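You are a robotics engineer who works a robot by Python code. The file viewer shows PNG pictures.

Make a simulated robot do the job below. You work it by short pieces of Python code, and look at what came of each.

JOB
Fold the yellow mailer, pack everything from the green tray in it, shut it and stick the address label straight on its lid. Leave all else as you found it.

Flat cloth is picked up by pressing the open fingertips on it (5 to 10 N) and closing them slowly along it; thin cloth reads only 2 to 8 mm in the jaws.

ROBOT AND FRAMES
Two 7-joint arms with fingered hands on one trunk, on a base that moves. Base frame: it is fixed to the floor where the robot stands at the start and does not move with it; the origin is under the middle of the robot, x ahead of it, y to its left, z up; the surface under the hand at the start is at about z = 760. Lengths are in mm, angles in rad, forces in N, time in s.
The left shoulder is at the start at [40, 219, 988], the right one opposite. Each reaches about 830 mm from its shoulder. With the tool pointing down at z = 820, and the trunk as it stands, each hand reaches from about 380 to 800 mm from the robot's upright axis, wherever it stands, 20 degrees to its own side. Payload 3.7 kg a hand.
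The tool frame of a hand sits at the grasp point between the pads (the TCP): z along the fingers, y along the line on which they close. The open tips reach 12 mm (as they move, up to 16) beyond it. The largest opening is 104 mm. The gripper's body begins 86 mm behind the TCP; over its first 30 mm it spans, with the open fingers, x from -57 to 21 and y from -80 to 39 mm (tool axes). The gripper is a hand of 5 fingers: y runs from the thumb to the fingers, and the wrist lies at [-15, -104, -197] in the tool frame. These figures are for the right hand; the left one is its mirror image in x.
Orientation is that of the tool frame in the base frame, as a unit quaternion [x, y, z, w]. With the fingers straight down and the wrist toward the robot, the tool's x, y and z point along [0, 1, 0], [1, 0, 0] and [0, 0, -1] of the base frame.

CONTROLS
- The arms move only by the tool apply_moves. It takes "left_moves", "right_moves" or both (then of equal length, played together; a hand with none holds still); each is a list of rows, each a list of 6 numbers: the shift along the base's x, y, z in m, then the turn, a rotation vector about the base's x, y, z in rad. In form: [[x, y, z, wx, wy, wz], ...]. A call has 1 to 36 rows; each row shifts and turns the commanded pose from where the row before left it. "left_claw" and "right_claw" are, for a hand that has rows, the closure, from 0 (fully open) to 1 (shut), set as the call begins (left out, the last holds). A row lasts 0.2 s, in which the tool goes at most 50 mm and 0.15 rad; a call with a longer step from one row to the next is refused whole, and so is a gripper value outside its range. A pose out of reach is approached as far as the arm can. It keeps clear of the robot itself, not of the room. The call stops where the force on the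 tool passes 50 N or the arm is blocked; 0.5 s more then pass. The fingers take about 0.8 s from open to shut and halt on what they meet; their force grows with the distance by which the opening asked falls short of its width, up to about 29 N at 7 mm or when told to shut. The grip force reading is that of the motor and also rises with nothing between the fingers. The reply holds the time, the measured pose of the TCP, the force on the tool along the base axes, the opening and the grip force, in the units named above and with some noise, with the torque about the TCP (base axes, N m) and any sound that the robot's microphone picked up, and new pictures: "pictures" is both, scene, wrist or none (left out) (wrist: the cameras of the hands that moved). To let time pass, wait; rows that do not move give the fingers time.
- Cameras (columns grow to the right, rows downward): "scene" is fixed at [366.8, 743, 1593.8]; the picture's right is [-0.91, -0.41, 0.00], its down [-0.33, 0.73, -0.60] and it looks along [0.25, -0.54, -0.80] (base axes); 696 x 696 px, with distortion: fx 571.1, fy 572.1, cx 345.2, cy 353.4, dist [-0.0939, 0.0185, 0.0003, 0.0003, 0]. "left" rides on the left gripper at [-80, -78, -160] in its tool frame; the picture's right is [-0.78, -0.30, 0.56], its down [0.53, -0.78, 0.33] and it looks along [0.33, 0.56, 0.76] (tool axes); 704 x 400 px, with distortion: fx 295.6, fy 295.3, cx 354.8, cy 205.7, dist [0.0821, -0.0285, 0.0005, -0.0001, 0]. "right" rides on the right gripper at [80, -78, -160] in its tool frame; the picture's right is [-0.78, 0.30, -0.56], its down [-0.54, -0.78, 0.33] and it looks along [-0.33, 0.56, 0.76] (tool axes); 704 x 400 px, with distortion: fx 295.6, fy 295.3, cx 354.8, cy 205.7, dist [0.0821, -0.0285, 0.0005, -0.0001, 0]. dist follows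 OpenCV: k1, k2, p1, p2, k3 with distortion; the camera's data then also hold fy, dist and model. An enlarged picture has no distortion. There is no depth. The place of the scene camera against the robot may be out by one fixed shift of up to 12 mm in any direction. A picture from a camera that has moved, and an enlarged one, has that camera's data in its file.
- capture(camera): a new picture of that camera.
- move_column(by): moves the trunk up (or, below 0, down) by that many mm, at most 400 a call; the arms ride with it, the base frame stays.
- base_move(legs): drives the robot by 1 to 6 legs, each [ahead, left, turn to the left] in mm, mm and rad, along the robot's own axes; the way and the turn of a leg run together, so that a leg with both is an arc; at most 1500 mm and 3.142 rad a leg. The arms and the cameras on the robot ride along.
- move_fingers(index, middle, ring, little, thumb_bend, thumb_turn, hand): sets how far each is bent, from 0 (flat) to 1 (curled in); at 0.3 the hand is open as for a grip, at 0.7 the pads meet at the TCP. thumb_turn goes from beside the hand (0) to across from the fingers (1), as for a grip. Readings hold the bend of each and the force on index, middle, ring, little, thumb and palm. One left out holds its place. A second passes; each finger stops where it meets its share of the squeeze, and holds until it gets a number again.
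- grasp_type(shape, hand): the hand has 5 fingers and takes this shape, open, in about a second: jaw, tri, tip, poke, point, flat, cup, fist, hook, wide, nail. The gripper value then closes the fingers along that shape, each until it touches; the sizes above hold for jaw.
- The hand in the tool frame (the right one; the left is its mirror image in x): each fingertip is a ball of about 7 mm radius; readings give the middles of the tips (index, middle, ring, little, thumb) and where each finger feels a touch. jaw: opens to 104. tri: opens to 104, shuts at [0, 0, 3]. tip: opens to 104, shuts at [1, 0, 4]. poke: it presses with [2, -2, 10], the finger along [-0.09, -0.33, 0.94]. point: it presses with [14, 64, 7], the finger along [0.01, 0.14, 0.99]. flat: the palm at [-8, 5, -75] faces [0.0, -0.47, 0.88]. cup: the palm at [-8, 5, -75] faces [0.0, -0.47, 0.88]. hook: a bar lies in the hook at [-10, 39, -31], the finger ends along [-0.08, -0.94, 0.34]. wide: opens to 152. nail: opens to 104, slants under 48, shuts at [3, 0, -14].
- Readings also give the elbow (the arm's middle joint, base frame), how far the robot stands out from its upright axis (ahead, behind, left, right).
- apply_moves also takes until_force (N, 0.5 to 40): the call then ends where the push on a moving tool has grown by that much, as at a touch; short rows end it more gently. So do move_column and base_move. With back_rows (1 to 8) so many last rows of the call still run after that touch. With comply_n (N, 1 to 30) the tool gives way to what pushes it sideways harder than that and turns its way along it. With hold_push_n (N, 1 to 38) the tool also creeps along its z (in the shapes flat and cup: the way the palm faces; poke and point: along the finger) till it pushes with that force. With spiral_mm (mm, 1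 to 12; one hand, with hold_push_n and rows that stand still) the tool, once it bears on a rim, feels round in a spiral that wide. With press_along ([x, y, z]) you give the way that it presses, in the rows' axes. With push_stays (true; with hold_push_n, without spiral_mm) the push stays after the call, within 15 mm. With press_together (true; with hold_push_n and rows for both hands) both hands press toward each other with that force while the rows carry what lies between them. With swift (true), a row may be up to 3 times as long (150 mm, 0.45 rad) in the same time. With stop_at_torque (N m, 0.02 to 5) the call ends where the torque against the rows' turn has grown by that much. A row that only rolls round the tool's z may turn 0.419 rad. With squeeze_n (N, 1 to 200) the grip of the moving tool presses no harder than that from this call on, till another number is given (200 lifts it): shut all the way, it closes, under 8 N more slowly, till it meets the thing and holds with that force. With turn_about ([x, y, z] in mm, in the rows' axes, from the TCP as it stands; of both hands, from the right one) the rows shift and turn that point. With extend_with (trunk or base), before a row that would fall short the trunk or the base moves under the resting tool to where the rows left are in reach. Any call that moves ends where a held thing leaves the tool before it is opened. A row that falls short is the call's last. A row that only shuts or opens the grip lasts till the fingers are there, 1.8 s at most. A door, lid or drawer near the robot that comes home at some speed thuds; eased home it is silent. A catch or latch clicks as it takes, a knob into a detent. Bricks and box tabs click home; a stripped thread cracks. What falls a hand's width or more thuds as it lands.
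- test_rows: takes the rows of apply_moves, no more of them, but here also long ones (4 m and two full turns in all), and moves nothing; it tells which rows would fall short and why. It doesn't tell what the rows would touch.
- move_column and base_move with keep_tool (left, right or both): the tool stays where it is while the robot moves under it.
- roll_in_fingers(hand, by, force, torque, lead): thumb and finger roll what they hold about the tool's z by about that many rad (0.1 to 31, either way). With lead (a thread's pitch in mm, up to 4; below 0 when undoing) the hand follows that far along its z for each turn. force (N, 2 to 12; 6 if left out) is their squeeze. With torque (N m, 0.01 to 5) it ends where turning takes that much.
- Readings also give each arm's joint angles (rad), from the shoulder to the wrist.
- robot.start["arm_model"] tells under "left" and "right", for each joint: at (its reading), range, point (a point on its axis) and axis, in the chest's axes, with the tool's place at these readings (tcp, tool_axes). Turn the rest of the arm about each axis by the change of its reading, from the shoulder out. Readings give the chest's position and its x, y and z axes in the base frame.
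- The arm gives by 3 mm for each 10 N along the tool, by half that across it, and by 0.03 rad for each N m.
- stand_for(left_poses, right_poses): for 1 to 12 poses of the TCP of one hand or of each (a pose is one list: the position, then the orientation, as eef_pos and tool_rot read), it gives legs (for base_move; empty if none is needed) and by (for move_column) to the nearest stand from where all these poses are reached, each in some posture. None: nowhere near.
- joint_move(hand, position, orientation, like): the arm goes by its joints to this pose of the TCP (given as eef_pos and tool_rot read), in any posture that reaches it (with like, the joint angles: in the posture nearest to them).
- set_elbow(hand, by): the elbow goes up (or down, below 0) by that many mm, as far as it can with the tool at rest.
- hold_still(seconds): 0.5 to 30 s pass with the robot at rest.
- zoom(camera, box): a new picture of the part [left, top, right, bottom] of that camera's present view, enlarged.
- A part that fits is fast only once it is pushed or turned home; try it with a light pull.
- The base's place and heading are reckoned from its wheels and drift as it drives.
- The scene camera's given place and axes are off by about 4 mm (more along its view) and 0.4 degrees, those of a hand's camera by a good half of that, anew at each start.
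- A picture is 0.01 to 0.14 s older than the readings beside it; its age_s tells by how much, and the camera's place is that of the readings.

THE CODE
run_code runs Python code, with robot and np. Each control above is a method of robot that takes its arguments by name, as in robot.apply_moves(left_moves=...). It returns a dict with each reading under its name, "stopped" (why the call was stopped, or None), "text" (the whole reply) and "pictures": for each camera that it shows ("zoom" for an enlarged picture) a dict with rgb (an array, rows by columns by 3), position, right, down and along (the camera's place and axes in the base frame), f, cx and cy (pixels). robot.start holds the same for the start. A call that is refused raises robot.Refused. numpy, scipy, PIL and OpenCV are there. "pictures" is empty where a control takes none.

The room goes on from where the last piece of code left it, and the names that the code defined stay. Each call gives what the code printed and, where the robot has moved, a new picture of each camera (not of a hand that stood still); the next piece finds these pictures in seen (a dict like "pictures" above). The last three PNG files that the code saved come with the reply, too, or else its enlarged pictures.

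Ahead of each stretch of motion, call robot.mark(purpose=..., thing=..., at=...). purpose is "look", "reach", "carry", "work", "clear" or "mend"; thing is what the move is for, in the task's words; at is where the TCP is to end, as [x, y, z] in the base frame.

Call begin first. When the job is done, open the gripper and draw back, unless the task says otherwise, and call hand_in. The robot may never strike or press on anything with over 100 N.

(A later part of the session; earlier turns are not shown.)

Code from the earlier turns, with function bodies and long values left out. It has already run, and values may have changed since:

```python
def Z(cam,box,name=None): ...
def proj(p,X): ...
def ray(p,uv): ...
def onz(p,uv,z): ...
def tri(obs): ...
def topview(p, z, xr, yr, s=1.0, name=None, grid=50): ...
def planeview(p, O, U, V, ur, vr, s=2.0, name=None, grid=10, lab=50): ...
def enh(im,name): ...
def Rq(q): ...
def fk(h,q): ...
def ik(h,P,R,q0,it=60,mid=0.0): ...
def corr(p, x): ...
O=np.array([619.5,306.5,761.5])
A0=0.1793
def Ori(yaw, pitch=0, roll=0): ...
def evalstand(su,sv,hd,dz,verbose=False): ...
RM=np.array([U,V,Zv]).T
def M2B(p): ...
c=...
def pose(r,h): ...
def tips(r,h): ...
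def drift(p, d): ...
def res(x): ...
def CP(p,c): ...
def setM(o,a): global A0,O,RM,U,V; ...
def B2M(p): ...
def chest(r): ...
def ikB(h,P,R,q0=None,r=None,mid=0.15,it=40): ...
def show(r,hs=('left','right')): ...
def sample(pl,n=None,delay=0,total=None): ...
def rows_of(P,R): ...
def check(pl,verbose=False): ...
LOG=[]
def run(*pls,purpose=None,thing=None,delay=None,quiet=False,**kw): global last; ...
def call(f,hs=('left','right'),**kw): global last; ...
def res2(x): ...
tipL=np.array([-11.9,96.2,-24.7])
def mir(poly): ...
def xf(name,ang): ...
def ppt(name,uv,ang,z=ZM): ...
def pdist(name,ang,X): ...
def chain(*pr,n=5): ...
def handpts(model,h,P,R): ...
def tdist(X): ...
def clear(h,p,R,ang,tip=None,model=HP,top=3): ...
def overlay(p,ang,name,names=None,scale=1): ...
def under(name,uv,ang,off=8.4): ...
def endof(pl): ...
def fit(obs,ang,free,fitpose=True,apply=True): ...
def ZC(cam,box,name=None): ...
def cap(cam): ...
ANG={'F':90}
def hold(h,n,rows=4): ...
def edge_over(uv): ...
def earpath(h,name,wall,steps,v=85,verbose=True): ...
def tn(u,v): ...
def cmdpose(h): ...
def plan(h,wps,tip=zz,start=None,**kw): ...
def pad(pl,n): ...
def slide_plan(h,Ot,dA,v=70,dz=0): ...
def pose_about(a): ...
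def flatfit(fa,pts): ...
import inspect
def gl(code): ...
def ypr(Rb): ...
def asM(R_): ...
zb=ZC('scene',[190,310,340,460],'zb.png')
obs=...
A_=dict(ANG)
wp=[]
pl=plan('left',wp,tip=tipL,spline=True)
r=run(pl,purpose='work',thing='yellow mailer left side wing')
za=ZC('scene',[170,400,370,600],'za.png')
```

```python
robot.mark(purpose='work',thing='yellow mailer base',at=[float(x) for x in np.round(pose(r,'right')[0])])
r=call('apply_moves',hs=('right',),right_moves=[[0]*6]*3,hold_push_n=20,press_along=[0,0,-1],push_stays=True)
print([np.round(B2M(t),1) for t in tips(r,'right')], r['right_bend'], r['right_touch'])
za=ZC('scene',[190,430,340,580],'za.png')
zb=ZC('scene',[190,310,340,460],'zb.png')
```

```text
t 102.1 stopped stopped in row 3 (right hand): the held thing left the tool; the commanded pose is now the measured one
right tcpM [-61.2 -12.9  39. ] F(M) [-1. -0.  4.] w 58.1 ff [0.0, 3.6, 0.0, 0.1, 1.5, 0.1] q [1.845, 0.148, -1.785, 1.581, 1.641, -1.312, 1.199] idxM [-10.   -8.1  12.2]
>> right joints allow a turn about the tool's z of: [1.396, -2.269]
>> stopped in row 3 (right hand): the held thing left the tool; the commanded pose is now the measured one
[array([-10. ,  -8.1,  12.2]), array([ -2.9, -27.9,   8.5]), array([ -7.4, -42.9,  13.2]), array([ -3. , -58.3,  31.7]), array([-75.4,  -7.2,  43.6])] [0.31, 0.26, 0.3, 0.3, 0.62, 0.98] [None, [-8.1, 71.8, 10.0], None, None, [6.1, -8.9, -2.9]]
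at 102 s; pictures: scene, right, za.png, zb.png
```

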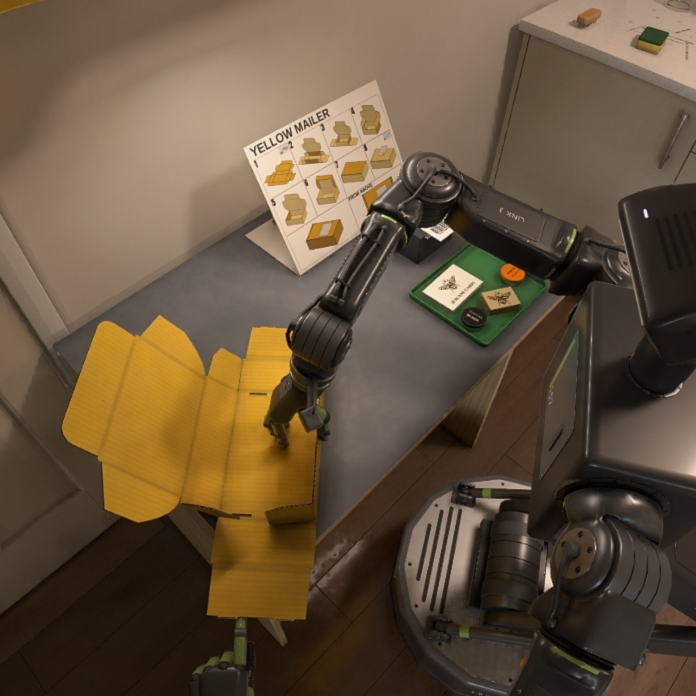

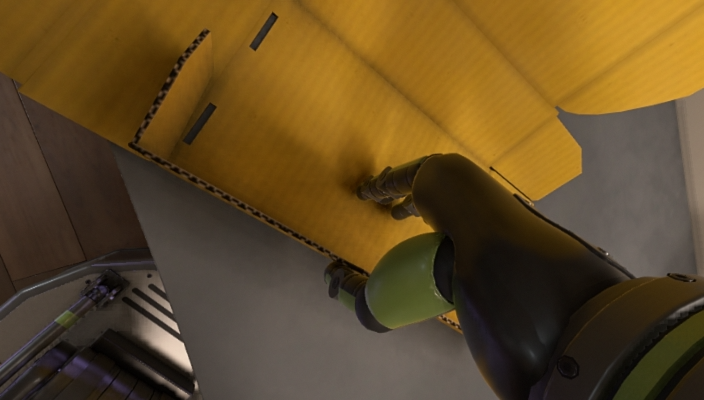

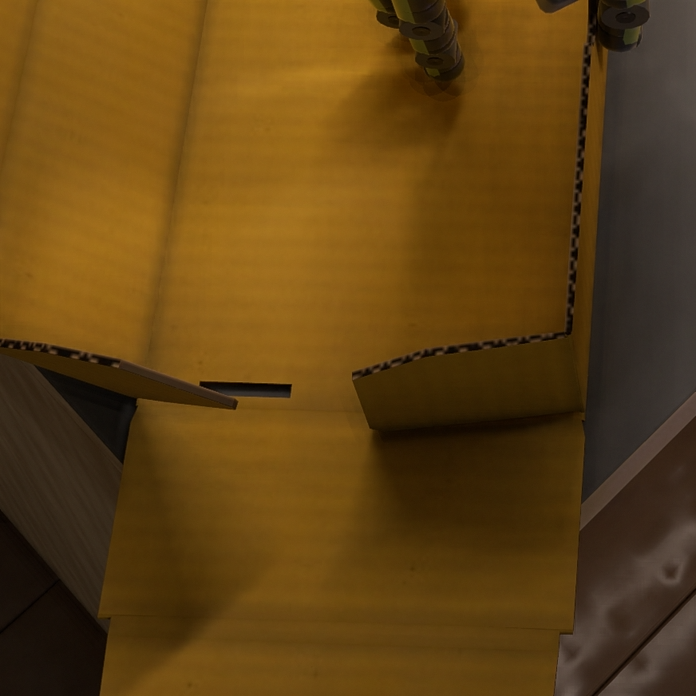

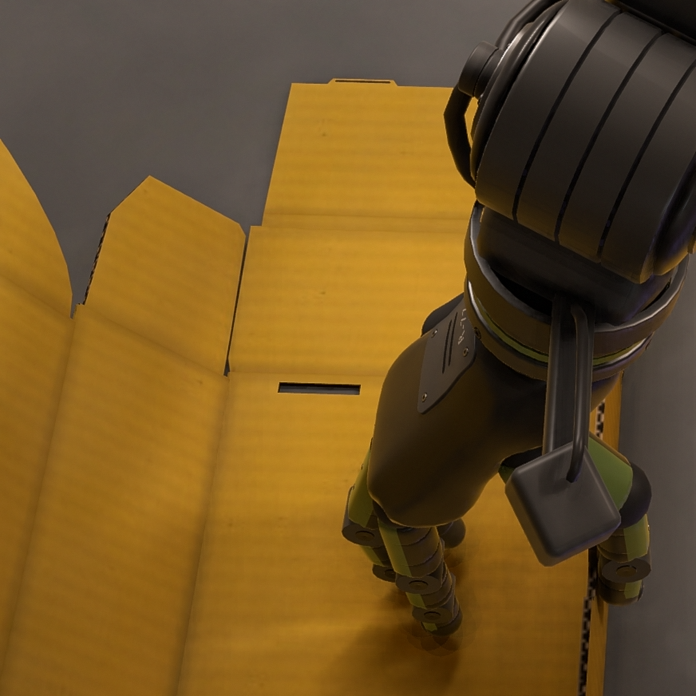

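```python
print(type(LOG[-1]))
for e in LOG:
    rr=e if isinstance(e,dict) else [x for x in e if isinstance(x,dict) and 'time' in x][0]
    print(rr['time'],rr['right_shape'],'w',rr['right_grip_width'],'gf',rr['right_gripper_force'],rr['right_finger forces'],rr['right_bend'],'Fz',rr['right_ft_force'][2],(rr['stopped'] or '')[:60])
```

```text
<class 'dict'>
10.0 jaw w 46.5 gf 0.1 [0.0, 0.0, 0.1, 0.0, 0.0, 0.0] [0.51, 0.51, 0.5, 0.5, 0.53, 1.0] Fz 0.7 
11.4 jaw w 52.5 gf 0.2 [2.6, 3.6, 0.0, 0.0, 6.8, 0.0] [0.51, 0.5, 0.5, 0.5, 0.5, 1.0] Fz 13.4 
13.0 jaw w 52.5 gf 0.1 [0.0, 6.2, 0.0, 0.1, 7.0, 0.1] [0.5, 0.5, 0.5, 0.5, 0.5, 1.0] Fz 13.2 
15.1 jaw w 51.1 gf 0.0 [0.0, 4.7, 0.0, 0.1, 8.7, 0.0] [0.5, 0.5, 0.5, 0.5, 0.5, 1.0] Fz 13.2 
19.7 jaw w 51.8 gf 0.1 [0.0, 5.1, 0.0, 0.0, 8.7, 0.0] [0.51, 0.49, 0.5, 0.5, 0.51, 1.0] Fz 13.5 
22.7 jaw w 52.5 gf 0.2 [3.4, 3.5, 0.0, 0.0, 4.8, 0.0] [0.49, 0.49, 0.5, 0.5, 0.5, 1.0] Fz 12.8 
24.2 jaw w 50.9 gf 0.1 [9.2, 5.4, 0.0, 0.0, 13.3, 0.0] [0.52, 0.5, 0.5, 0.5, 0.5, 1.0] Fz 28.0 
25.5 jaw w 52.7 gf 0.1 [8.5, 2.8, 0.0, 0.1, 16.3, 0.1] [0.5, 0.49, 0.5, 0.5, 0.51, 1.0] Fz 28.0 
27.6 jaw w 53.5 gf 0.0 [8.1, 1.2, 0.0, 0.0, 18.8, 0.1] [0.49, 0.5, 0.5, 0.5, 0.5, 1.0] Fz 27.8 
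29.6 jaw w 51.9 gf 0.1 [0.0, 0.2, 0.1, 0.0, 0.6, 0.0] [0.5, 0.5, 0.5, 0.5, 0.51, 1.0] Fz 0.3 stopped in row 2 (right hand): the held thing left the tool;
31.4 jaw w 51.5 gf 0.1 [6.7, 3.0, 0.1, 0.0, 10.1, 0.1] [0.51, 0.5, 0.5, 0.5, 0.5, 1.0] Fz 19.9 
32.7 jaw w 62.7 gf 0.0 [0.6, 3.9, 0.0, 0.1, 0.1, 0.0] [0.46, 0.47, 0.46, 0.46, 0.46, 1.0] Fz 4.4 
34.2 jaw w 60.7 gf 0.1 [0.0, 10.2, 0.0, 0.1, 11.2, 0.1] [0.46, 0.47, 0.46, 0.46, 0.47, 1.0] Fz 21.0 
36.7 jaw w 62.5 gf 0.1 [1.0, 9.7, 0.0, 0.0, 11.0, 0.0] [0.46, 0.46, 0.46, 0.46, 0.47, 1.0] Fz 21.1 
38.2 jaw w 62.7 gf 0.2 [0.7, 9.9, 0.1, 0.0, 10.9, 0.1] [0.46, 0.45, 0.46, 0.46, 0.46, 0.99] Fz 21.5 
40.6 jaw w 62.6 gf 0.1 [0.8, 10.8, 0.1, 0.0, 11.1, 0.0] [0.46, 0.46, 0.46, 0.46, 0.46, 0.99] Fz 22.3 
43.1 jaw w 63.7 gf 0.1 [0.0, 11.8, 0.0, 0.0, 9.9, 0.0] [0.46, 0.46, 0.46, 0.46, 0.44, 1.0] Fz 21.3 
48.0 jaw w 62.4 gf 0.0 [0.0, 12.0, 0.0, 0.0, 9.7, 0.0] [0.46, 0.46, 0.46, 0.46, 0.46, 1.0] Fz 21.7 
49.5 jaw w 77.8 gf 0.1 [0.0, 0.1, 0.1, 0.0, 0.0, 0.0] [0.4, 0.4, 0.4, 0.4, 0.4, 0.99] Fz 0.3 
50.6 jaw w 77.5 gf 0.0 [0.0, 10.7, 0.0, 0.1, 0.1, 0.0] [0.4, 0.41, 0.4, 0.4, 0.4, 0.99] Fz 10.4 
52.5 jaw w 68.9 gf 3.6 [6.7, 0.0, 0.1, 0.0, 5.8, 0.1] [0.46, 0.43, 0.4, 0.4, 0.43, 0.99] Fz 13.1 
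57.4 jaw w 82.7 gf 0.0 [0.0, 0.1, 0.1, 0.1, 7.5, 0.0] [0.38, 0.38, 0.38, 0.4, 0.39, 0.99] Fz 7.9 
58.5 jaw w 59.7 gf 0.1 [0.0, 0.0, 0.1, 0.0, 0.0, 0.0] [0.47, 0.5, 0.49, 0.51, 0.46, 0.99] Fz -0.1 
61.2 jaw w 0.1 gf 15.9 [10.2, 3.7, 1.9, 0.5, 15.9, 0.0] [0.7, 0.71, 0.71, 0.72, 0.69, 1.0] Fz 1.2 
63.0 jaw w 0.1 gf 16.1 [14.6, 1.8, 0.0, 0.0, 15.4, 0.0] [0.68, 0.72, 0.72, 0.72, 0.69, 1.0] Fz 0.2 
66.7 jaw w 0.1 gf 16.6 [12.2, 3.1, 1.5, 0.6, 17.6, 0.1] [0.7, 0.71, 0.71, 0.72, 0.69, 1.0] Fz 2.8 
68.7 jaw w 97.0 gf 0.1 [0.0, 0.0, 0.0, 0.0, 0.0, 0.0] [0.31, 0.3, 0.3, 0.3, 0.33, 0.97] Fz 0.0 
70.5 jaw w 101.2 gf 0.1 [0.1, 21.4, 0.1, 0.0, 0.1, 0.1] [0.31, 0.31, 0.3, 0.3, 0.33, 0.97] Fz 21.1 
72.8 jaw w 101.8 gf 0.0 [0.1, 23.5, 0.1, 0.0, 0.0, 0.0] [0.31, 0.3, 0.3, 0.3, 0.3, 0.97] Fz 23.9 
76.0 jaw w 102.4 gf 0.0 [0.0, 25.8, 0.0, 0.1, 0.0, 0.0] [0.31, 0.29, 0.3, 0.3, 0.3, 0.97] Fz 26.0 
77.2 jaw w 102.4 gf 0.1 [0.0, 23.5, 0.1, 0.0, 0.1, 0.0] [0.31, 0.29, 0.3, 0.3, 0.3, 0.97] Fz 23.5 
79.3 jaw w 102.4 gf 0.0 [0.1, 27.5, 0.0, 0.1, 0.1, 0.1] [0.31, 0.3, 0.3, 0.3, 0.3, 0.97] Fz 27.0 
80.4 jaw w 101.8 gf 0.0 [0.0, 25.2, 0.0, 0.1, 0.1, 0.0] [0.31, 0.3, 0.3, 0.3, 0.3, 0.97] Fz 24.4 
83.7 jaw w 102.1 gf 0.0 [0.0, 23.7, 0.0, 0.0, 0.1, 0.0] [0.31, 0.29, 0.3, 0.3, 0.3, 0.97] Fz 23.2 
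86.6 jaw w 102.1 gf 0.0 [0.1, 24.6, 0.0, 0.1, 0.0, 0.1] [0.31, 0.3, 0.3, 0.3, 0.3, 0.97] Fz 24.4 
87.5 jaw w 102.1 gf 0.0 [0.1, 25.8, 0.0, 0.1, 0.0, 0.1] [0.31, 0.3, 0.3, 0.3, 0.3, 0.97] Fz 26.2 
91.3 jaw w 102.1 gf 0.1 [0.0, 24.2, 0.0, 0.0, 0.0, 0.1] [0.31, 0.3, 0.3, 0.3, 0.3, 0.97] Fz 24.6 
94.0 jaw w 101.5 gf 0.1 [0.1, 23.4, 0.0, 0.1, 0.0, 0.1] [0.31, 0.3, 0.3, 0.3, 0.3, 0.97] Fz 23.2 
98.5 jaw w 101.7 gf 0.0 [0.1, 23.9, 0.0, 0.0, 0.1, 0.1] [0.31, 0.32, 0.3, 0.3, 0.29, 0.97] Fz 24.7 
99.8 fingers w 55.2 gf 18.6 [0.1, 29.3, 0.0, 0.0, 7.8, 0.0] [0.31, 0.29, 0.3, 0.3, 0.61, 0.97] Fz 25.6 
100.7 fingers w 61.9 gf 4.1 [0.0, 6.8, 0.1, 0.0, 1.2, 0.1] [0.31, 0.27, 0.3, 0.3, 0.59, 0.98] Fz 6.6 stopped in row 3 (right hand): the held thing left the tool;
102.1 fingers w 58.1 gf 2.4 [0.0, 3.6, 0.0, 0.1, 1.5, 0.1] [0.31, 0.26, 0.3, 0.3, 0.62, 0.98] Fz 4.0 stopped in row 3 (right hand): the held thing left the tool;
at 102 s; pictures: none, as the robot has not moved
```

```python
obs=[(za,'oL',(75.4,183.5),0,(99,616)),(za,'oL',(-75.4,183.5),0,(573,632)),(za,'oL',(-75.4,115.1),0,(584,419)),
(zb,'oR',(75.4,-183.5),0,(250,226)),(zb,'iR',(68.5,-255.9),0,(291,83)),(zb,'base',(39.1,-108.75),0,(319.5,388)),
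(za,'eFL',(-124.2,181.8),-1.3,(354,374)),(za,'eFL',(-140.3,112.4),-1.3,(569,333)),(za,'eFL',(-81.5,181.8),-2.6,(371,428)),
(za,'eBL',(124.2,181.8),-1.3,(120,363)),(za,'eBL',(81.5,181.8),-1.3,(236,402)),(zb,'eBR',(124.2,-181.8),0,(150,176))]
fit(obs,ANG,['F','eFL','B','eBL'],fitpose=True,apply=True)
print(ANG,O,np.degrees(A0),edge_over((74.3,115)),edge_over((-74.3,115)))
for e in LOG:
    if e['time'] in (36.7,49.5,58.5): print(e['right_grip_width'],e['right_fingertips'])
show(r); print([np.round(B2M(t),1) for t in tips(r,'right')])
```

```text
shift(M) [8.7 0.1 0. ] turn deg -0.41 {'F': 91.5, 'eFL': 83.1, 'B': 45.3, 'eBL': 73.6} res mm [-0.2 -0.8 -0.3 -1.1  0.4 -0.5  0.1  0.7 -0.   1.3 -0.3  0.8  0.1  0.3 -0.1  0.6  0.3 -0.4  0.3 -0.1 -0.7 -0.   0.4 -0.2]
{'F': 91.51450360477949, 'eFL': 83.12313468159243, 'B': 45.28312108460638, 'lid': 12.1, 'eBL': 73.58169931684517, 'dL': 3.2020382112770704} [647.7 400.3 762.6] 23.060434497871096 (-129.1, -16.0) (-20.0, -116.9)
62.5 [[6.0, 38.8, 3.6], [-12.0, 39.3, 4.0], [-26.3, 39.1, 0.0], [-43.8, 41.2, -11.6], [-0.9, -38.4, 2.7]]
77.8 [[5.9, 46.5, 4.3], [-11.5, 46.5, 3.6], [-27.1, 47.2, -0.9], [-42.8, 47.8, -13.9], [0.4, -46.8, 3.0]]
59.7 [[6.3, 35.9, 4.1], [-10.7, 34.0, 4.3], [-27.4, 34.9, 0.3], [-42.8, 33.3, -11.8], [0.7, -38.8, 3.0]]
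t 102.1 stopped stopped in row 3 (right hand): the held thing left the tool; the commanded pose is now the measured one
left tcpM [ 30.4 296.5 -89.9] F(M) [-0.7 -0.6 -0.4] w 50.2 ff [0.1, 0.1, 0.0, 0.1, 0.0, 0.0] q [0.487, 1.108, -0.668, 1.056, 2.623, -1.365, -1.838] idxM [ 23.8 234.8 -12.3]
right tcpM [-69.8 -13.5  39. ] F(M) [-1. -0.  4.] w 58.1 ff [0.0, 3.6, 0.0, 0.1, 1.5, 0.1] q [1.845, 0.148, -1.785, 1.581, 1.641, -1.312, 1.199] idxM [-18.7  -8.3  12.2]
>> right joints allow a turn about the tool's z of: [1.396, -2.269]
>> stopped in row 3 (right hand): the held thing left the tool; the commanded pose is now the measured one
[array([-18.7,  -8.3,  12.2]), array([-11.4, -28.1,   8.5]), array([-15.8, -43.1,  13.2]), array([-11.2, -58.5,  31.7]), array([-84. ,  -7.9,  43.6])]
at 102 s; pictures: none, as the robot has not moved
```

```python
tm=np.array([-11.5,39,4.])
pr=plan('right',[((-19,-26,11),Ori(-1,-15),45),((-24,-28,-3.5),Ori(-1.5,-17),35),((-23.5,-28,-3.5),Ori(-2,-29.5),30)],tip=tm,wmax=0.4)
print(pr['n']); 
Ps,Rs_=sample(pr)[:2]
for p_,R_ in zip(Ps,Rs_):
    R_=asM(R_); print(np.round(B2M(p_+R_@tm),1),np.round(B2M(p_+R_@np.array([0,-38.5,2.7])),1),ypr(R_))
r=run(pr,purpose='mend',thing='yellow mailer base',right_claw=0.4)
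print([np.round(B2M(t),1) for t in tips(r,'right')], r['right_bend'], r['right_touch'])
za=ZC('scene',[190,430,340,580],'za.png')
zb=ZC('scene',[190,310,340,460],'zb.png')
```

```text
8
[-36.7 -25.   17.8] [-105.1   -9.7   52.7] [ -3.  -25.9  -0.3]
[-29.9 -25.4  15.2] [-100.9  -11.    45.1] [ -2.3 -21.7  -0.2]
[-23.2 -25.8  12.6] [-96.4 -12.3  37.3] [ -1.5 -17.6  -0. ]
[-19.8 -26.3   8.7] [-94.  -13.4  30.5] [ -1.1 -15.3   0. ]
[-21.9 -27.1   2.7] [-95.7 -14.   25.5] [ -1.3 -16.1   0. ]
[-24.  -28.   -3.4] [-97.4 -14.6  20.5] [ -1.5 -17.    0. ]
[-23.8 -28.   -3.5] [-95.3 -14.4  25.6] [ -1.7 -21.1   0. ]
[-23.7 -28.   -3.5] [-92.7 -14.3  30.9] [ -1.8 -25.3   0. ]
[-23.5 -28.   -3.5] [-89.9 -14.2  35.8] [ -2.  -29.5   0. ]
t 104.4 stopped None
right tcpM [-54.  -16.3  30.2] F(M) [-3.3 -0.7 24.8] w 60.0 ff [17.3, 9.0, 0.0, 0.0, 7.7, 0.1] q [1.798, 0.136, -1.777, 1.489, 1.644, -1.307, 1.107] idxM [-16.7  -9.9   6.2]
>> right joints allow a turn about the tool's z of: [1.222, -1.92]
[array([-16.7,  -9.9,   6.2]), array([-13.3, -27.6,   6. ]), array([-16.1, -43.3,  11.5]), array([ -7.8, -60. ,  21.9]), array([-79.7, -16.6,  37.5])] [0.41, 0.39, 0.42, 0.42, 0.45, 1.0] [[9.6, 48.3, 11.2], [-12.5, 47.9, 10.2], None, None, [1.8, -28.4, -25.4]]
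at 104 s; pictures: scene, right, za.png, zb.png
```

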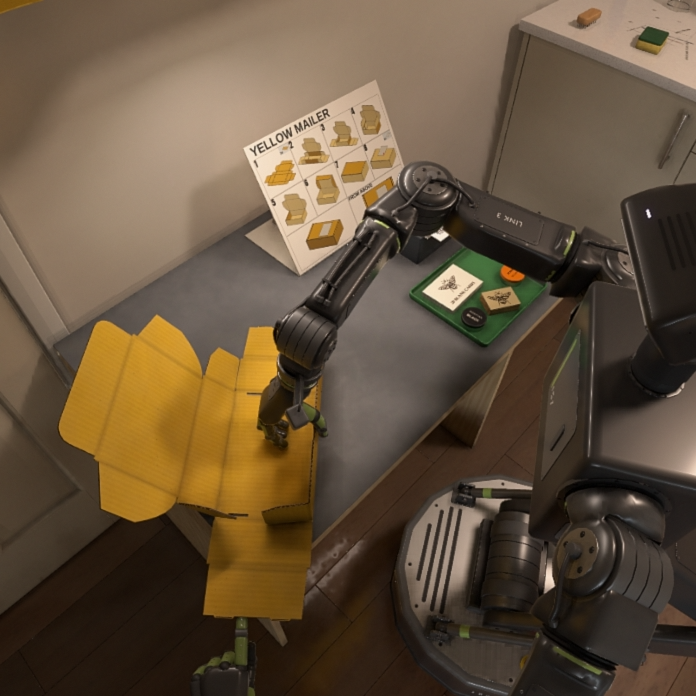

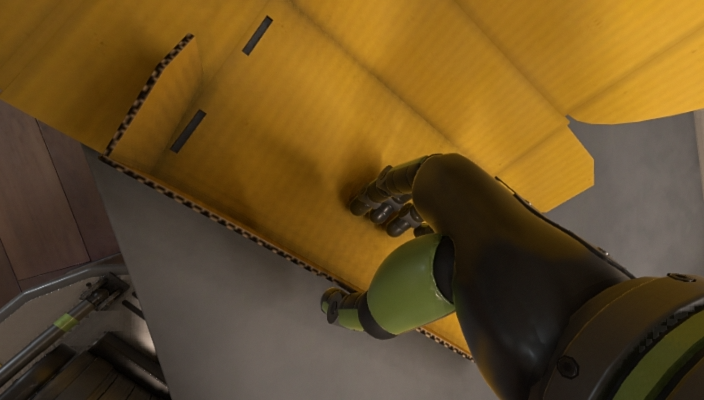

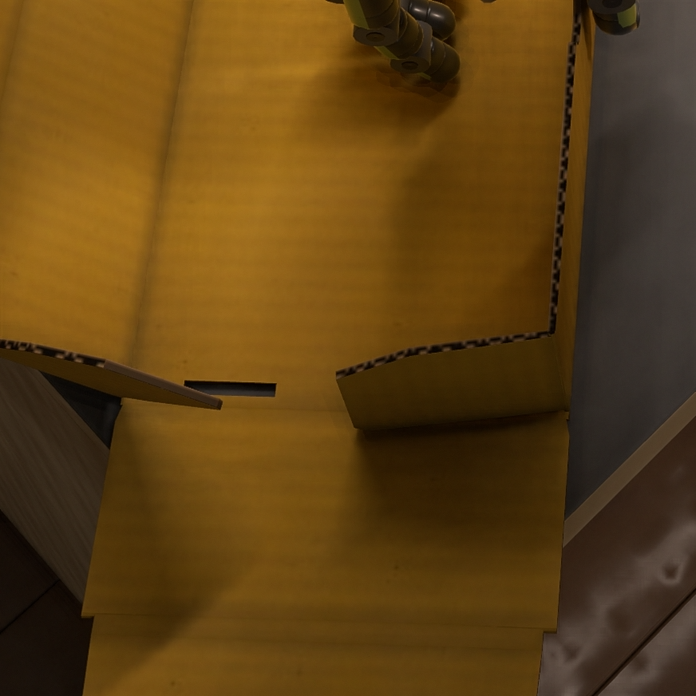

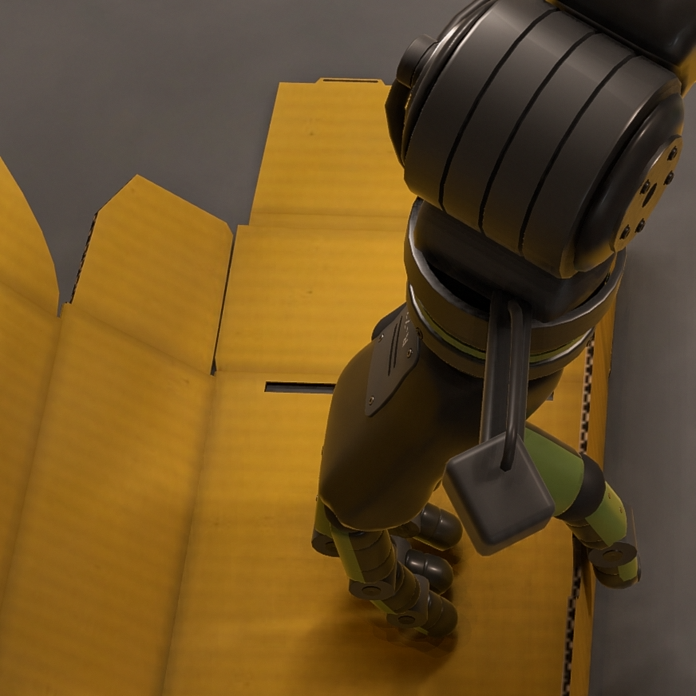

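```python
obs=[(za,'oL',(75.4,183.5),0,(82,615)),(za,'oL',(-75.4,183.5),0,(556,630)),(za,'oL',(-75.4,115.1),0,(568,419)),
(zb,'oR',(75.4,-183.5),0,(237,225)),(zb,'iR',(68.5,-255.9),0,(279,82)),(za,'base',(39.1,108.75),0,(230,388.5)),
(za,'eFL',(-124.2,181.8),-1.3,(338,374)),(za,'eFL',(-140.3,112.4),-1.3,(553,333)),(za,'eFL',(-81.5,181.8),-2.6,(355,428)),
(za,'eBL',(124.2,181.8),-1.3,(103,363)),(za,'eBL',(81.5,181.8),-1.3,(221,402)),(zb,'eBR',(124.2,-181.8),0,(137,174))]
fit(obs,ANG,['F','eFL','B','eBL'],fitpose=True,apply=True)
wp=[]
for a,b,pt,u in [(8,4,38,22),(25,5,37,26),(40,5,35,29),(55,5,32,31),(70,5,28,33),(85,5,24,34),(90,15,20,34),(90,35,14,34)]:
    An=dict(ANG,oL=a,bL=b)
    t=under('iL',(u,235),An)
    wp.append((t,Ori(-85,pt),50 if a<20 else (90 if a<80 else 55)))
pl=plan('left',wp,tip=tipL,spline=True); print(pl['n']); check(pl)
Ps,Rs_=sample(pl)[:2]
rowsL=rows_of(Ps,Rs_)
robot.mark(purpose='work',thing='yellow mailer left side wing',at=[float(x) for x in np.round(Ps[-1])])
r=call('apply_moves',left_moves=rowsL,right_moves=[[0]*6]*len(rowsL),right_claw=0.365)
za=ZC('scene',[160,400,360,600],'za.png')
```

```text
shift(M) [ 5.3 -0.   0. ] turn deg -0.03 {'F': 91.2, 'eFL': 82.9, 'B': 45.6, 'eBL': 73.5} res mm [-0.1 -0.8 -0.3 -0.6  0.4 -0.7  0.1  0.9 -0.2  1.5 -0.3 -0.3  0.1  0.3 -0.   0.4  0.3 -0.4  0.6 -0.1 -1.   0.   0.4  0.2]
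17
left rows 17 margin 0.32 err 0.0 elbow z 838
every row is in reach
left fingertips at the last pose, as now bent (base frame): [[649.0, 501.0, 877.0], [616.0, 607.0, 883.0], [628.0, 618.0, 888.0], [638.0, 624.0, 893.0], [613.0, 555.0, 863.0]]
t 108.3 stopped None
left tcpM [ 40.9 180.7  65.2] F(M) [2.1 2.3 1.4] w 55.5 ff [2.5, 0.0, 0.0, 0.0, 0.0, 0.1] q [0.998, 1.079, -0.744, 1.578, 1.972, -1.279, -0.867] idxM [ 43.   91.2 119. ]
right tcpM [-55.1 -16.7  30. ] F(M) [ 7.5  0.4 20.5] w 64.6 ff [19.6, 0.5, 0.0, 0.0, 1.3, 0.0] q [1.787, 0.133, -1.775, 1.464, 1.655, -1.312, 1.089] idxM [-22.4 -11.5   8.3]
>> left joints allow a turn about the tool's z of: [2.269, -3.84]
>> right joints allow a turn about the tool's z of: [1.222, -1.92]
at 108 s; pictures: scene, right, left, za.png
```

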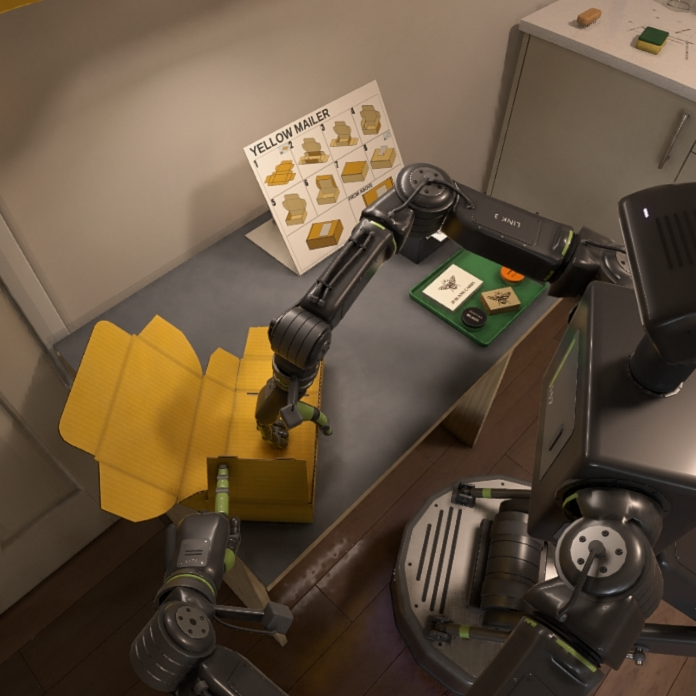

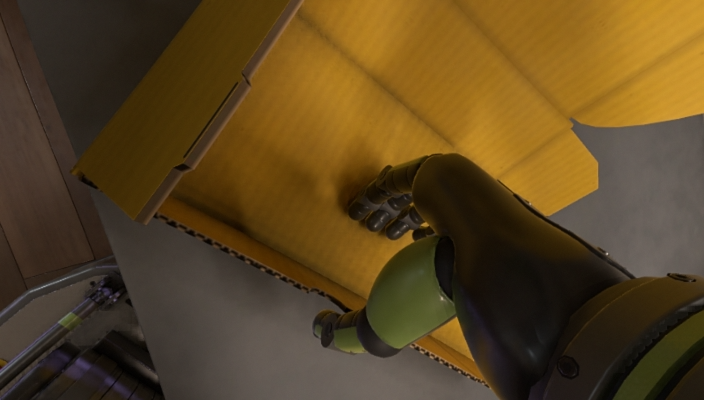

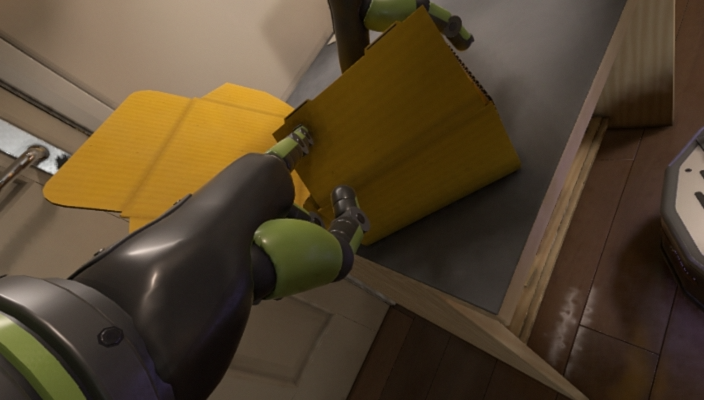

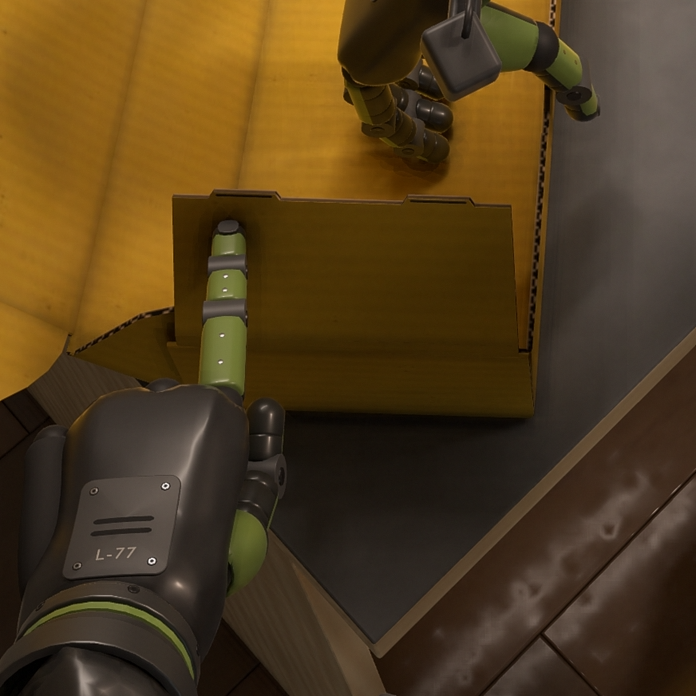

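```python
zl=ZC('left',[230,0,560,260],'zl.png')
zr=ZC('right',[40,0,400,300],'zr.png')
A_=dict(ANG,oL=90,bL=20,iL=12,F=88,eFL=89,eBL=92)
overlay(za,A_,'oa.png')
```

```text
at 108 s; pictures: zl.png, zr.png, oa.png
```

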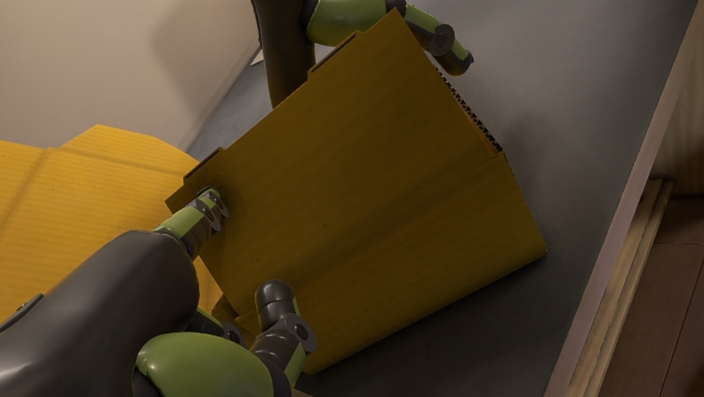

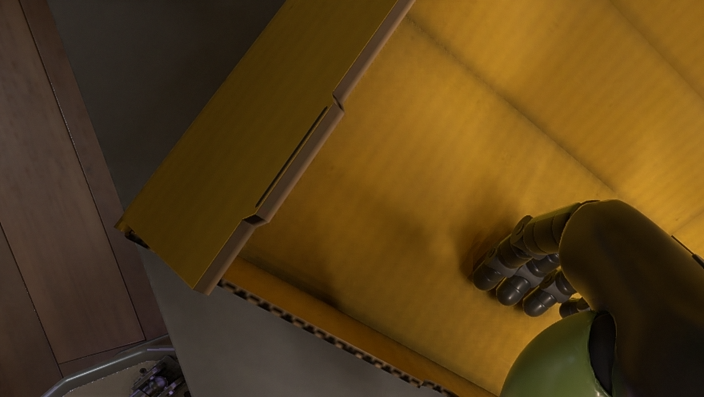

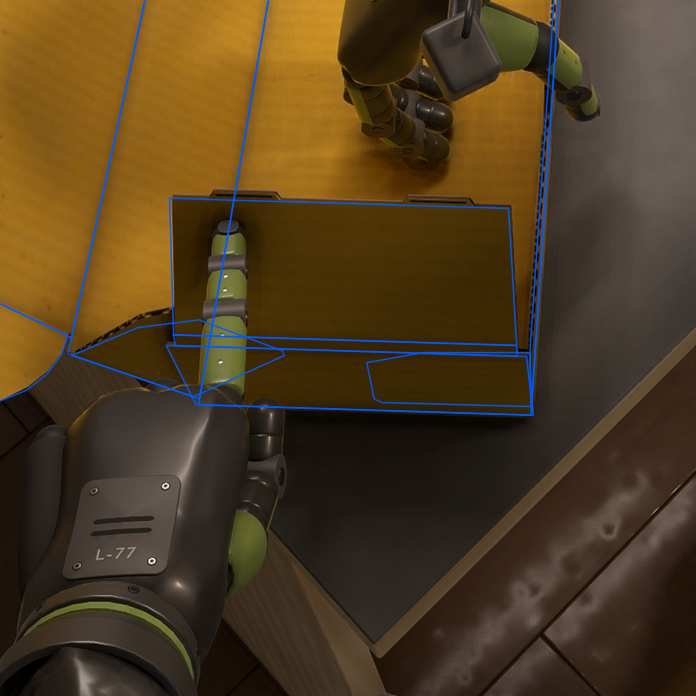

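```python
ANG.update(oL=90,bL=20,iL=13,F=88,eFL=89,eBL=97)
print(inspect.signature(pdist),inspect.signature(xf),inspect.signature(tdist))
def seg(a,b,ra,rb,n=5): return np.array([list(np.array(a,float)+(np.array(b,float)-np.array(a,float))*t)+[ra+(rb-ra)*t] for t in np.linspace(0,1,n)])
def jawmodel(w):
    # left-hand model (x mirrored for the right by clear); w = opening
    y=w/2+7.5; m={}
    for n,x,zt,dy in [('index',-6,3.8,0),('middle',11.3,4,0),('ring',27.3,0,0.7),('little',43,-12-7*w/104,1)]:
        pip=(x,30+0.62*y,zt-36)
        m[n]=np.vstack([seg((x,y+dy,zt),pip,7,8.5),seg(pip,(x,28,-80),8.5,10)])
    m['thumb']=np.vstack([seg((0,-y,3),(0,-y*0.62-22,-32),7.5,9),seg((0,-y*0.62-22,-32),(-5,-30,-90),9,16)])
    m['rest']=np.vstack([seg((x,26,-82),(x*0.8,-35,-115),12,17) for x in (-10,6,23,42)]+[np.array([[15,-52,-128,40],[15,-75,-158,42],[15,-104,-197,62],[-80,-82,-166,24.]])])
    return m
wpL=[]
for b,i_,pt,lv in [(30,16,8,234),(38,21,1,232)]:
    An=dict(ANG,bL=b,iL=i_); t=under('iL',(33,lv),An); print(np.round(t,1)); clear('left',t,Ori(-85,pt),An)
    wpL.append((t-[0,0,2],Ori(-85,pt),45))
pl=plan('left',wpL,tip=tipL,spline=True); check(pl)
An=dict(ANG,bL=37,iL=20,eBL=112)
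th=np.array([0,-45,3.]); JM=jawmodel(75)
wpR=[((-96,-15,50),Ori(0,-14),70),((-96,2,66),Ori(5,18),110),((-93,35,75),Ori(10,33),110),((-90,72,70),Ori(10,34),90)]
pr=plan('right',wpR,tip=th,spline=True,wmax=0.7); check(pr)
Ps,Rs_=sample(pr)[:2]
for p_,R_ in zip(Ps,Rs_):
    R_=asM(R_); clear('right',B2M(p_+R_@th),RM.T@R_,An,tip=th,model=JM,top=1)
for zt in (58,55,52): clear('right',np.array([-84,77,zt]),Ori(10,34),An,tip=th,model=JM,top=1)
```

```text
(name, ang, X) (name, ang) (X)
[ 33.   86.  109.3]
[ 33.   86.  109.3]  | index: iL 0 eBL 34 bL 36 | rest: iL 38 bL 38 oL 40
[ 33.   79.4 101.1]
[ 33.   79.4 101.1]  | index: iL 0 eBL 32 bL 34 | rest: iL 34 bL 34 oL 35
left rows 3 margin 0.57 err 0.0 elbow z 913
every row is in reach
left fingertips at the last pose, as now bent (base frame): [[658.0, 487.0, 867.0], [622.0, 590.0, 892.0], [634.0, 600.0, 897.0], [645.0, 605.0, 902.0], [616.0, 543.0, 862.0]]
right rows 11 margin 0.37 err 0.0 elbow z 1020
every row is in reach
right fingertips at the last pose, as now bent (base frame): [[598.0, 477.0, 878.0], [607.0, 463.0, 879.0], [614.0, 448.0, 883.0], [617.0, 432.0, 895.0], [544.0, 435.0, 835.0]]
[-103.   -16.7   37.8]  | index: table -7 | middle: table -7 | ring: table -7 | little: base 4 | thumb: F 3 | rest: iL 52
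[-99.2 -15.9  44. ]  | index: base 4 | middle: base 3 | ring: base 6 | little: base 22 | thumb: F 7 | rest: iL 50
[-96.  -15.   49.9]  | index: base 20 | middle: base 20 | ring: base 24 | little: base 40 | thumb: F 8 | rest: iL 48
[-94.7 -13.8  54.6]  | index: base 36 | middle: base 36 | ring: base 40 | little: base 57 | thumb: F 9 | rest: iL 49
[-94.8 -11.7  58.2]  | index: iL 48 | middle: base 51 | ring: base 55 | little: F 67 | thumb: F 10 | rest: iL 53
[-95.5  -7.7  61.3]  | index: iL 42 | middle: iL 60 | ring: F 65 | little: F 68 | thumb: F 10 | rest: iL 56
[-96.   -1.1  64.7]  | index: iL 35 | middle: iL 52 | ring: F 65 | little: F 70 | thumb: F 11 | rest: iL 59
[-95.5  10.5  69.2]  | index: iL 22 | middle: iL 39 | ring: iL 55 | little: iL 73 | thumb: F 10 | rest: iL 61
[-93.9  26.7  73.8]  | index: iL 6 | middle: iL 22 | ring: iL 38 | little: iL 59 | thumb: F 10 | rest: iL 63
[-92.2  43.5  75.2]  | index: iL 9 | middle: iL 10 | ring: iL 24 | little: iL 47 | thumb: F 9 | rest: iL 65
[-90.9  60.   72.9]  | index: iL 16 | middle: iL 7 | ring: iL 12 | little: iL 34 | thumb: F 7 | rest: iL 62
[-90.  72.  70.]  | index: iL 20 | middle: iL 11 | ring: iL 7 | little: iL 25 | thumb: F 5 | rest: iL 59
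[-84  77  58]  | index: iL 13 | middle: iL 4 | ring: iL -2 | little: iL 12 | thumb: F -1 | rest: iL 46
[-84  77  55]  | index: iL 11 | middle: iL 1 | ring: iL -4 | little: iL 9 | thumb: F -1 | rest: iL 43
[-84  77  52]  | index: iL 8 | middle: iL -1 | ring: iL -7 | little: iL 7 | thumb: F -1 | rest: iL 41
at 108 s; pictures: scene
```

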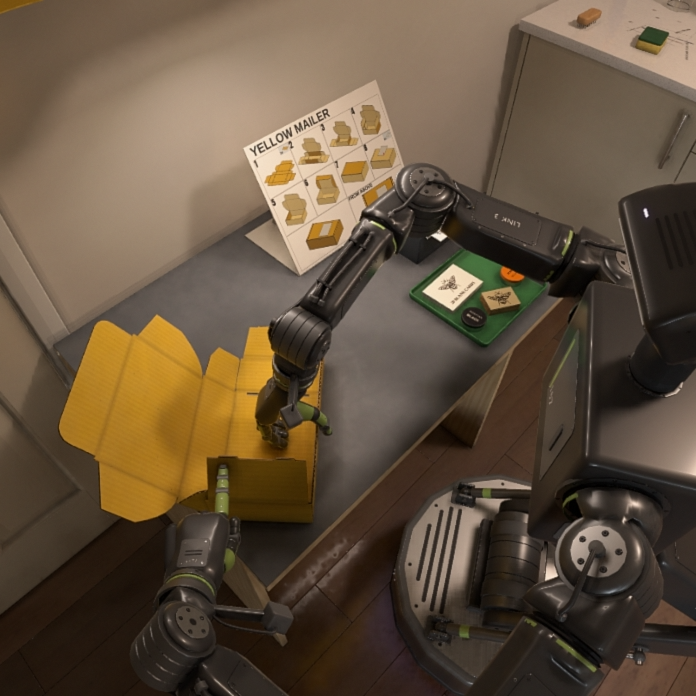

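```python
r=run(pl,purpose='work',thing='yellow mailer left inner wall')
Fl=np.linalg.norm(r['left_ft_force'])
if r['stopped'] is None and Fl<7:
    wpR=[((-96,-15,51),Ori(0,-14),70),((-96,0,70),Ori(5,18),110),((-93,33,80),Ori(10,33),110),((-90,72,70),Ori(10,34),90)]
    pr=plan('right',wpR,tip=th,spline=True,wmax=0.7)
    r=run(pr,purpose='reach',thing='yellow mailer left inner wall',right_claw=0.28)
    show(r,('left',))
za=ZC('scene',[160,400,360,600],'za.png')
```

```text
t 109.4 stopped None
left tcpM [ 36.2 175.9  74.4] F(M) [-0.3  1.1  3.5] w 48.0 ff [3.6, 0.0, 0.1, 0.1, 0.0, 0.0] q [1.157, 1.0, -0.834, 1.59, 1.796, -1.44, -0.709] idxM [40.9 85.5 97.2]
>> left joints allow a turn about the tool's z of: [2.269, -3.84]
t 112.3 stopped None
right tcpM [-54.7  75.8  96.8] F(M) [ 0.4 -0.6  1. ] w 76.3 ff [0.8, 0.0, 0.0, 0.0, 0.0, 0.0] q [1.941, -0.017, -1.916, 2.073, 0.489, -1.422, 2.012] idxM [-17.1  87.9 118.3]
>> right joints allow a turn about the tool's z of: [1.396, -2.618]
t 112.3 stopped None
left tcpM [ 37.4 174.8  72.2] F(M) [ 0.2  1.8 -1.3] w 51.9 ff [1.0, 0.1, 0.1, 0.0, 0.0, 0.0] q [1.161, 0.998, -0.84, 1.593, 1.787, -1.443, -0.702] idxM [34.9 78.3 99.6]
>> right joints allow a turn about the tool's z of: [1.396, -2.618]
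at 112 s; pictures: scene, right, left, za.png
```

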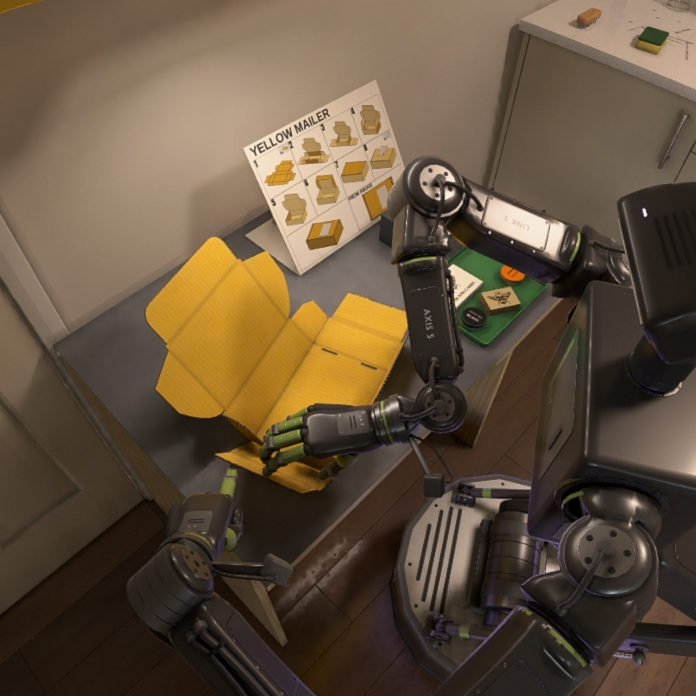

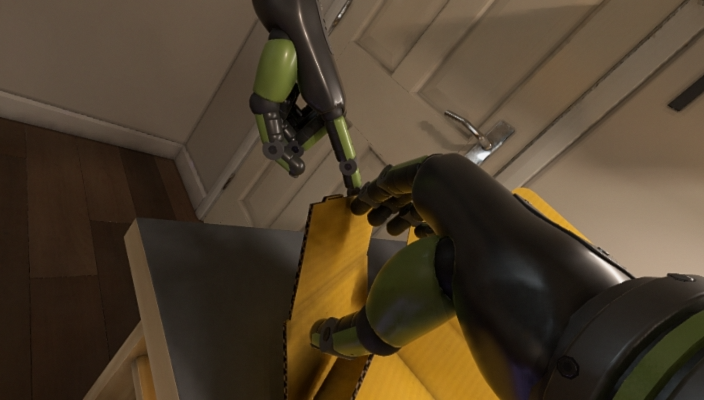

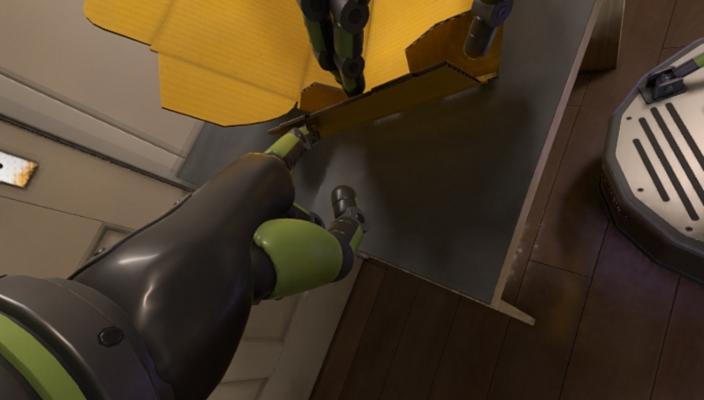

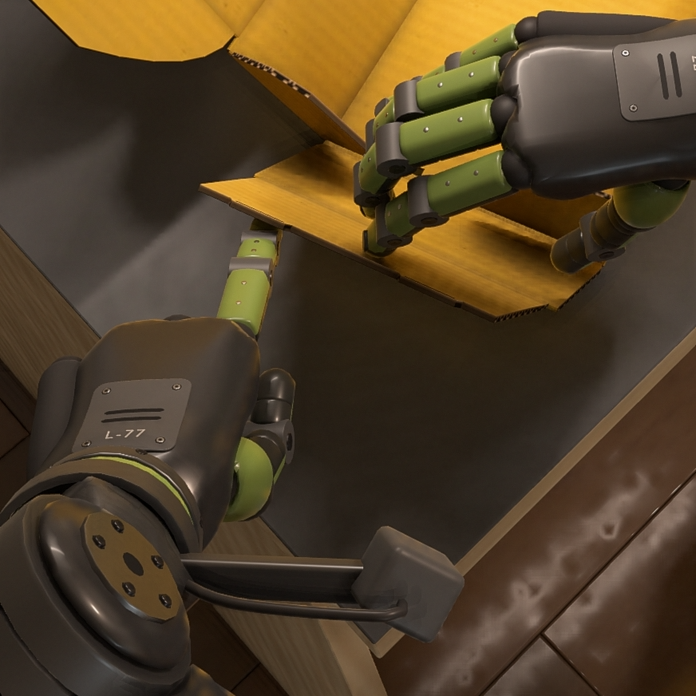

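```python
z1=ZC('scene',[130,220,430,520],'z1.png')
z2=ZC('scene',[340,200,560,420],'z2.png')
z3=ZC('scene',[200,360,380,540],'z3.png')
```

```text
at 112 s; pictures: z1.png, z2.png, z3.png
```

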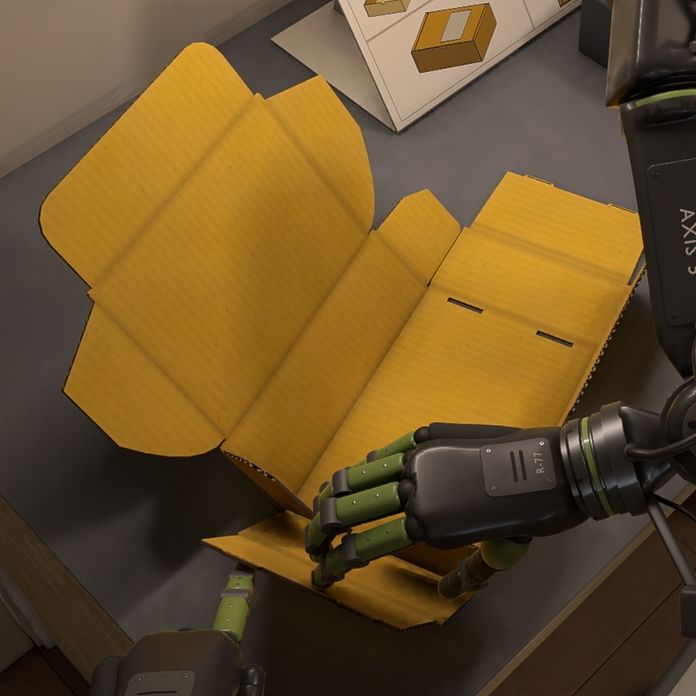

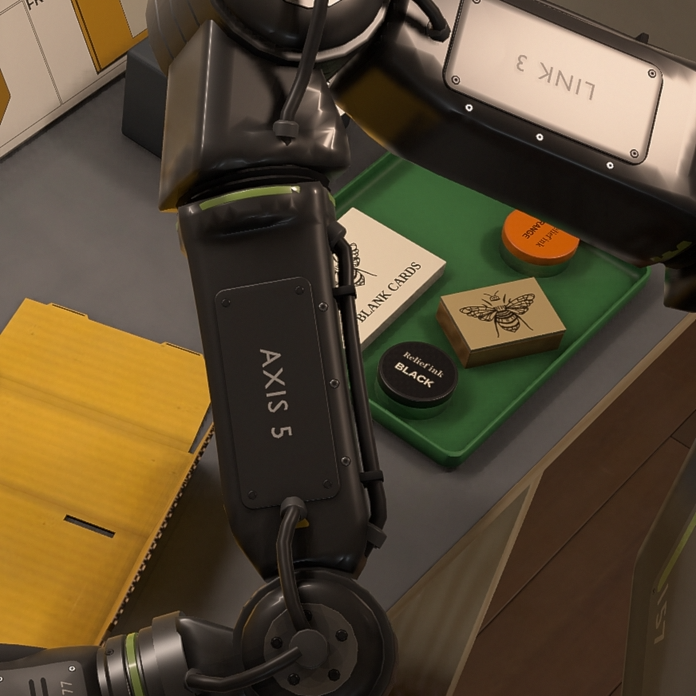

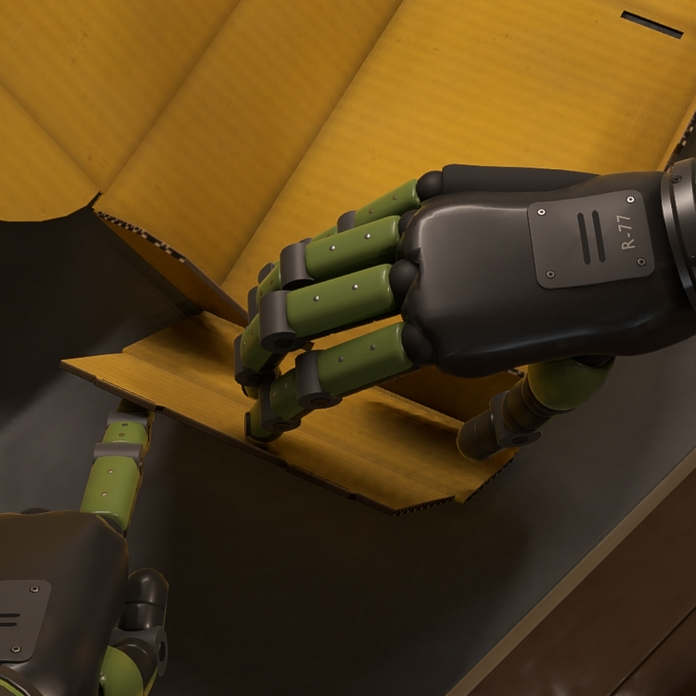

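```python
pa=onz(z1,(465.5,305.5),762.6); pb=onz(z1,(554.5,339.5),762.6); print(pa,pb,np.linalg.norm(pa-pb))
a0=np.arctan2(*(pa-pb)[[1,0]]); print(np.degrees(a0))
c=(pa+pb)/2+108.75*np.array([-np.sin(a0),np.cos(a0),0]); print(c)
Oold,Aold=O.copy(),A0
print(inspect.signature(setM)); setM(c,a0); print(O,np.degrees(A0))
A_=dict(ANG,oL=60,bL=10,iL=5,F=75,eFL=83,eBL=74,B=46)
obs=[(z1,'base',(39.1,-108.75),0,(465.5,305.5)),(z1,'base',(-39.1,-108.75),0,(554.5,339.5)),(z1,'iR',(68.5,-255.9),0,(508,172)),(z1,'oR',(75.4,-183.5),0,(465,227)),
(z1,'eBR',(124.2,-181.8),0,(407,196)),(z1,'lid',(286.6,-105.1),0,(258,94)),(z1,'lid',(286.6,105.1),0,(88,295)),(z1,'dL',(260,163.4),0,(65,390)),(z1,'dR',(260,-163.4),0,(319,75)),
(z3,'eBL',(140.3,112.4),-1.3,(96,211)),(z3,'eBL',(124.2,181.8),-1.3,(180,254)),
(z3,'iL',(68.5,255.9),0,(62,360)),(z3,'iL',(-68.5,255.9),0,(392,511)),(z3,'oL',(75.4,183.5),0,(122,352)),(z3,'oL',(-75.4,183.5),0,(464,501)),(z3,'oL',(75.4,115.1),0,(204,312))]
fit(obs,A_,['B','eBL','lid','oL','bL'],fitpose=True,apply=True)
print(A_,O,np.degrees(A0))
overlay(z1,A_,'o1.png')
zr=cap('right'); zl=cap('left')
overlay(zr,A_,'o2.png'); overlay(zl,A_,'o3.png')
show(r); print([np.round(B2M(t),1) for t in tips(r,'right')],ypr(pose(r,'right')[1]),ypr(pose(r,'left')[1]))
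```

```text
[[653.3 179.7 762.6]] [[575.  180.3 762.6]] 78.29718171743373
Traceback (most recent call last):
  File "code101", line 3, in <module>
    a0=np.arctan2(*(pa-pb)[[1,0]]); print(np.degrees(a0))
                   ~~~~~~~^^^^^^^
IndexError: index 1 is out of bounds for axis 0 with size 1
at 112 s; pictures: none, as the robot has not moved
```

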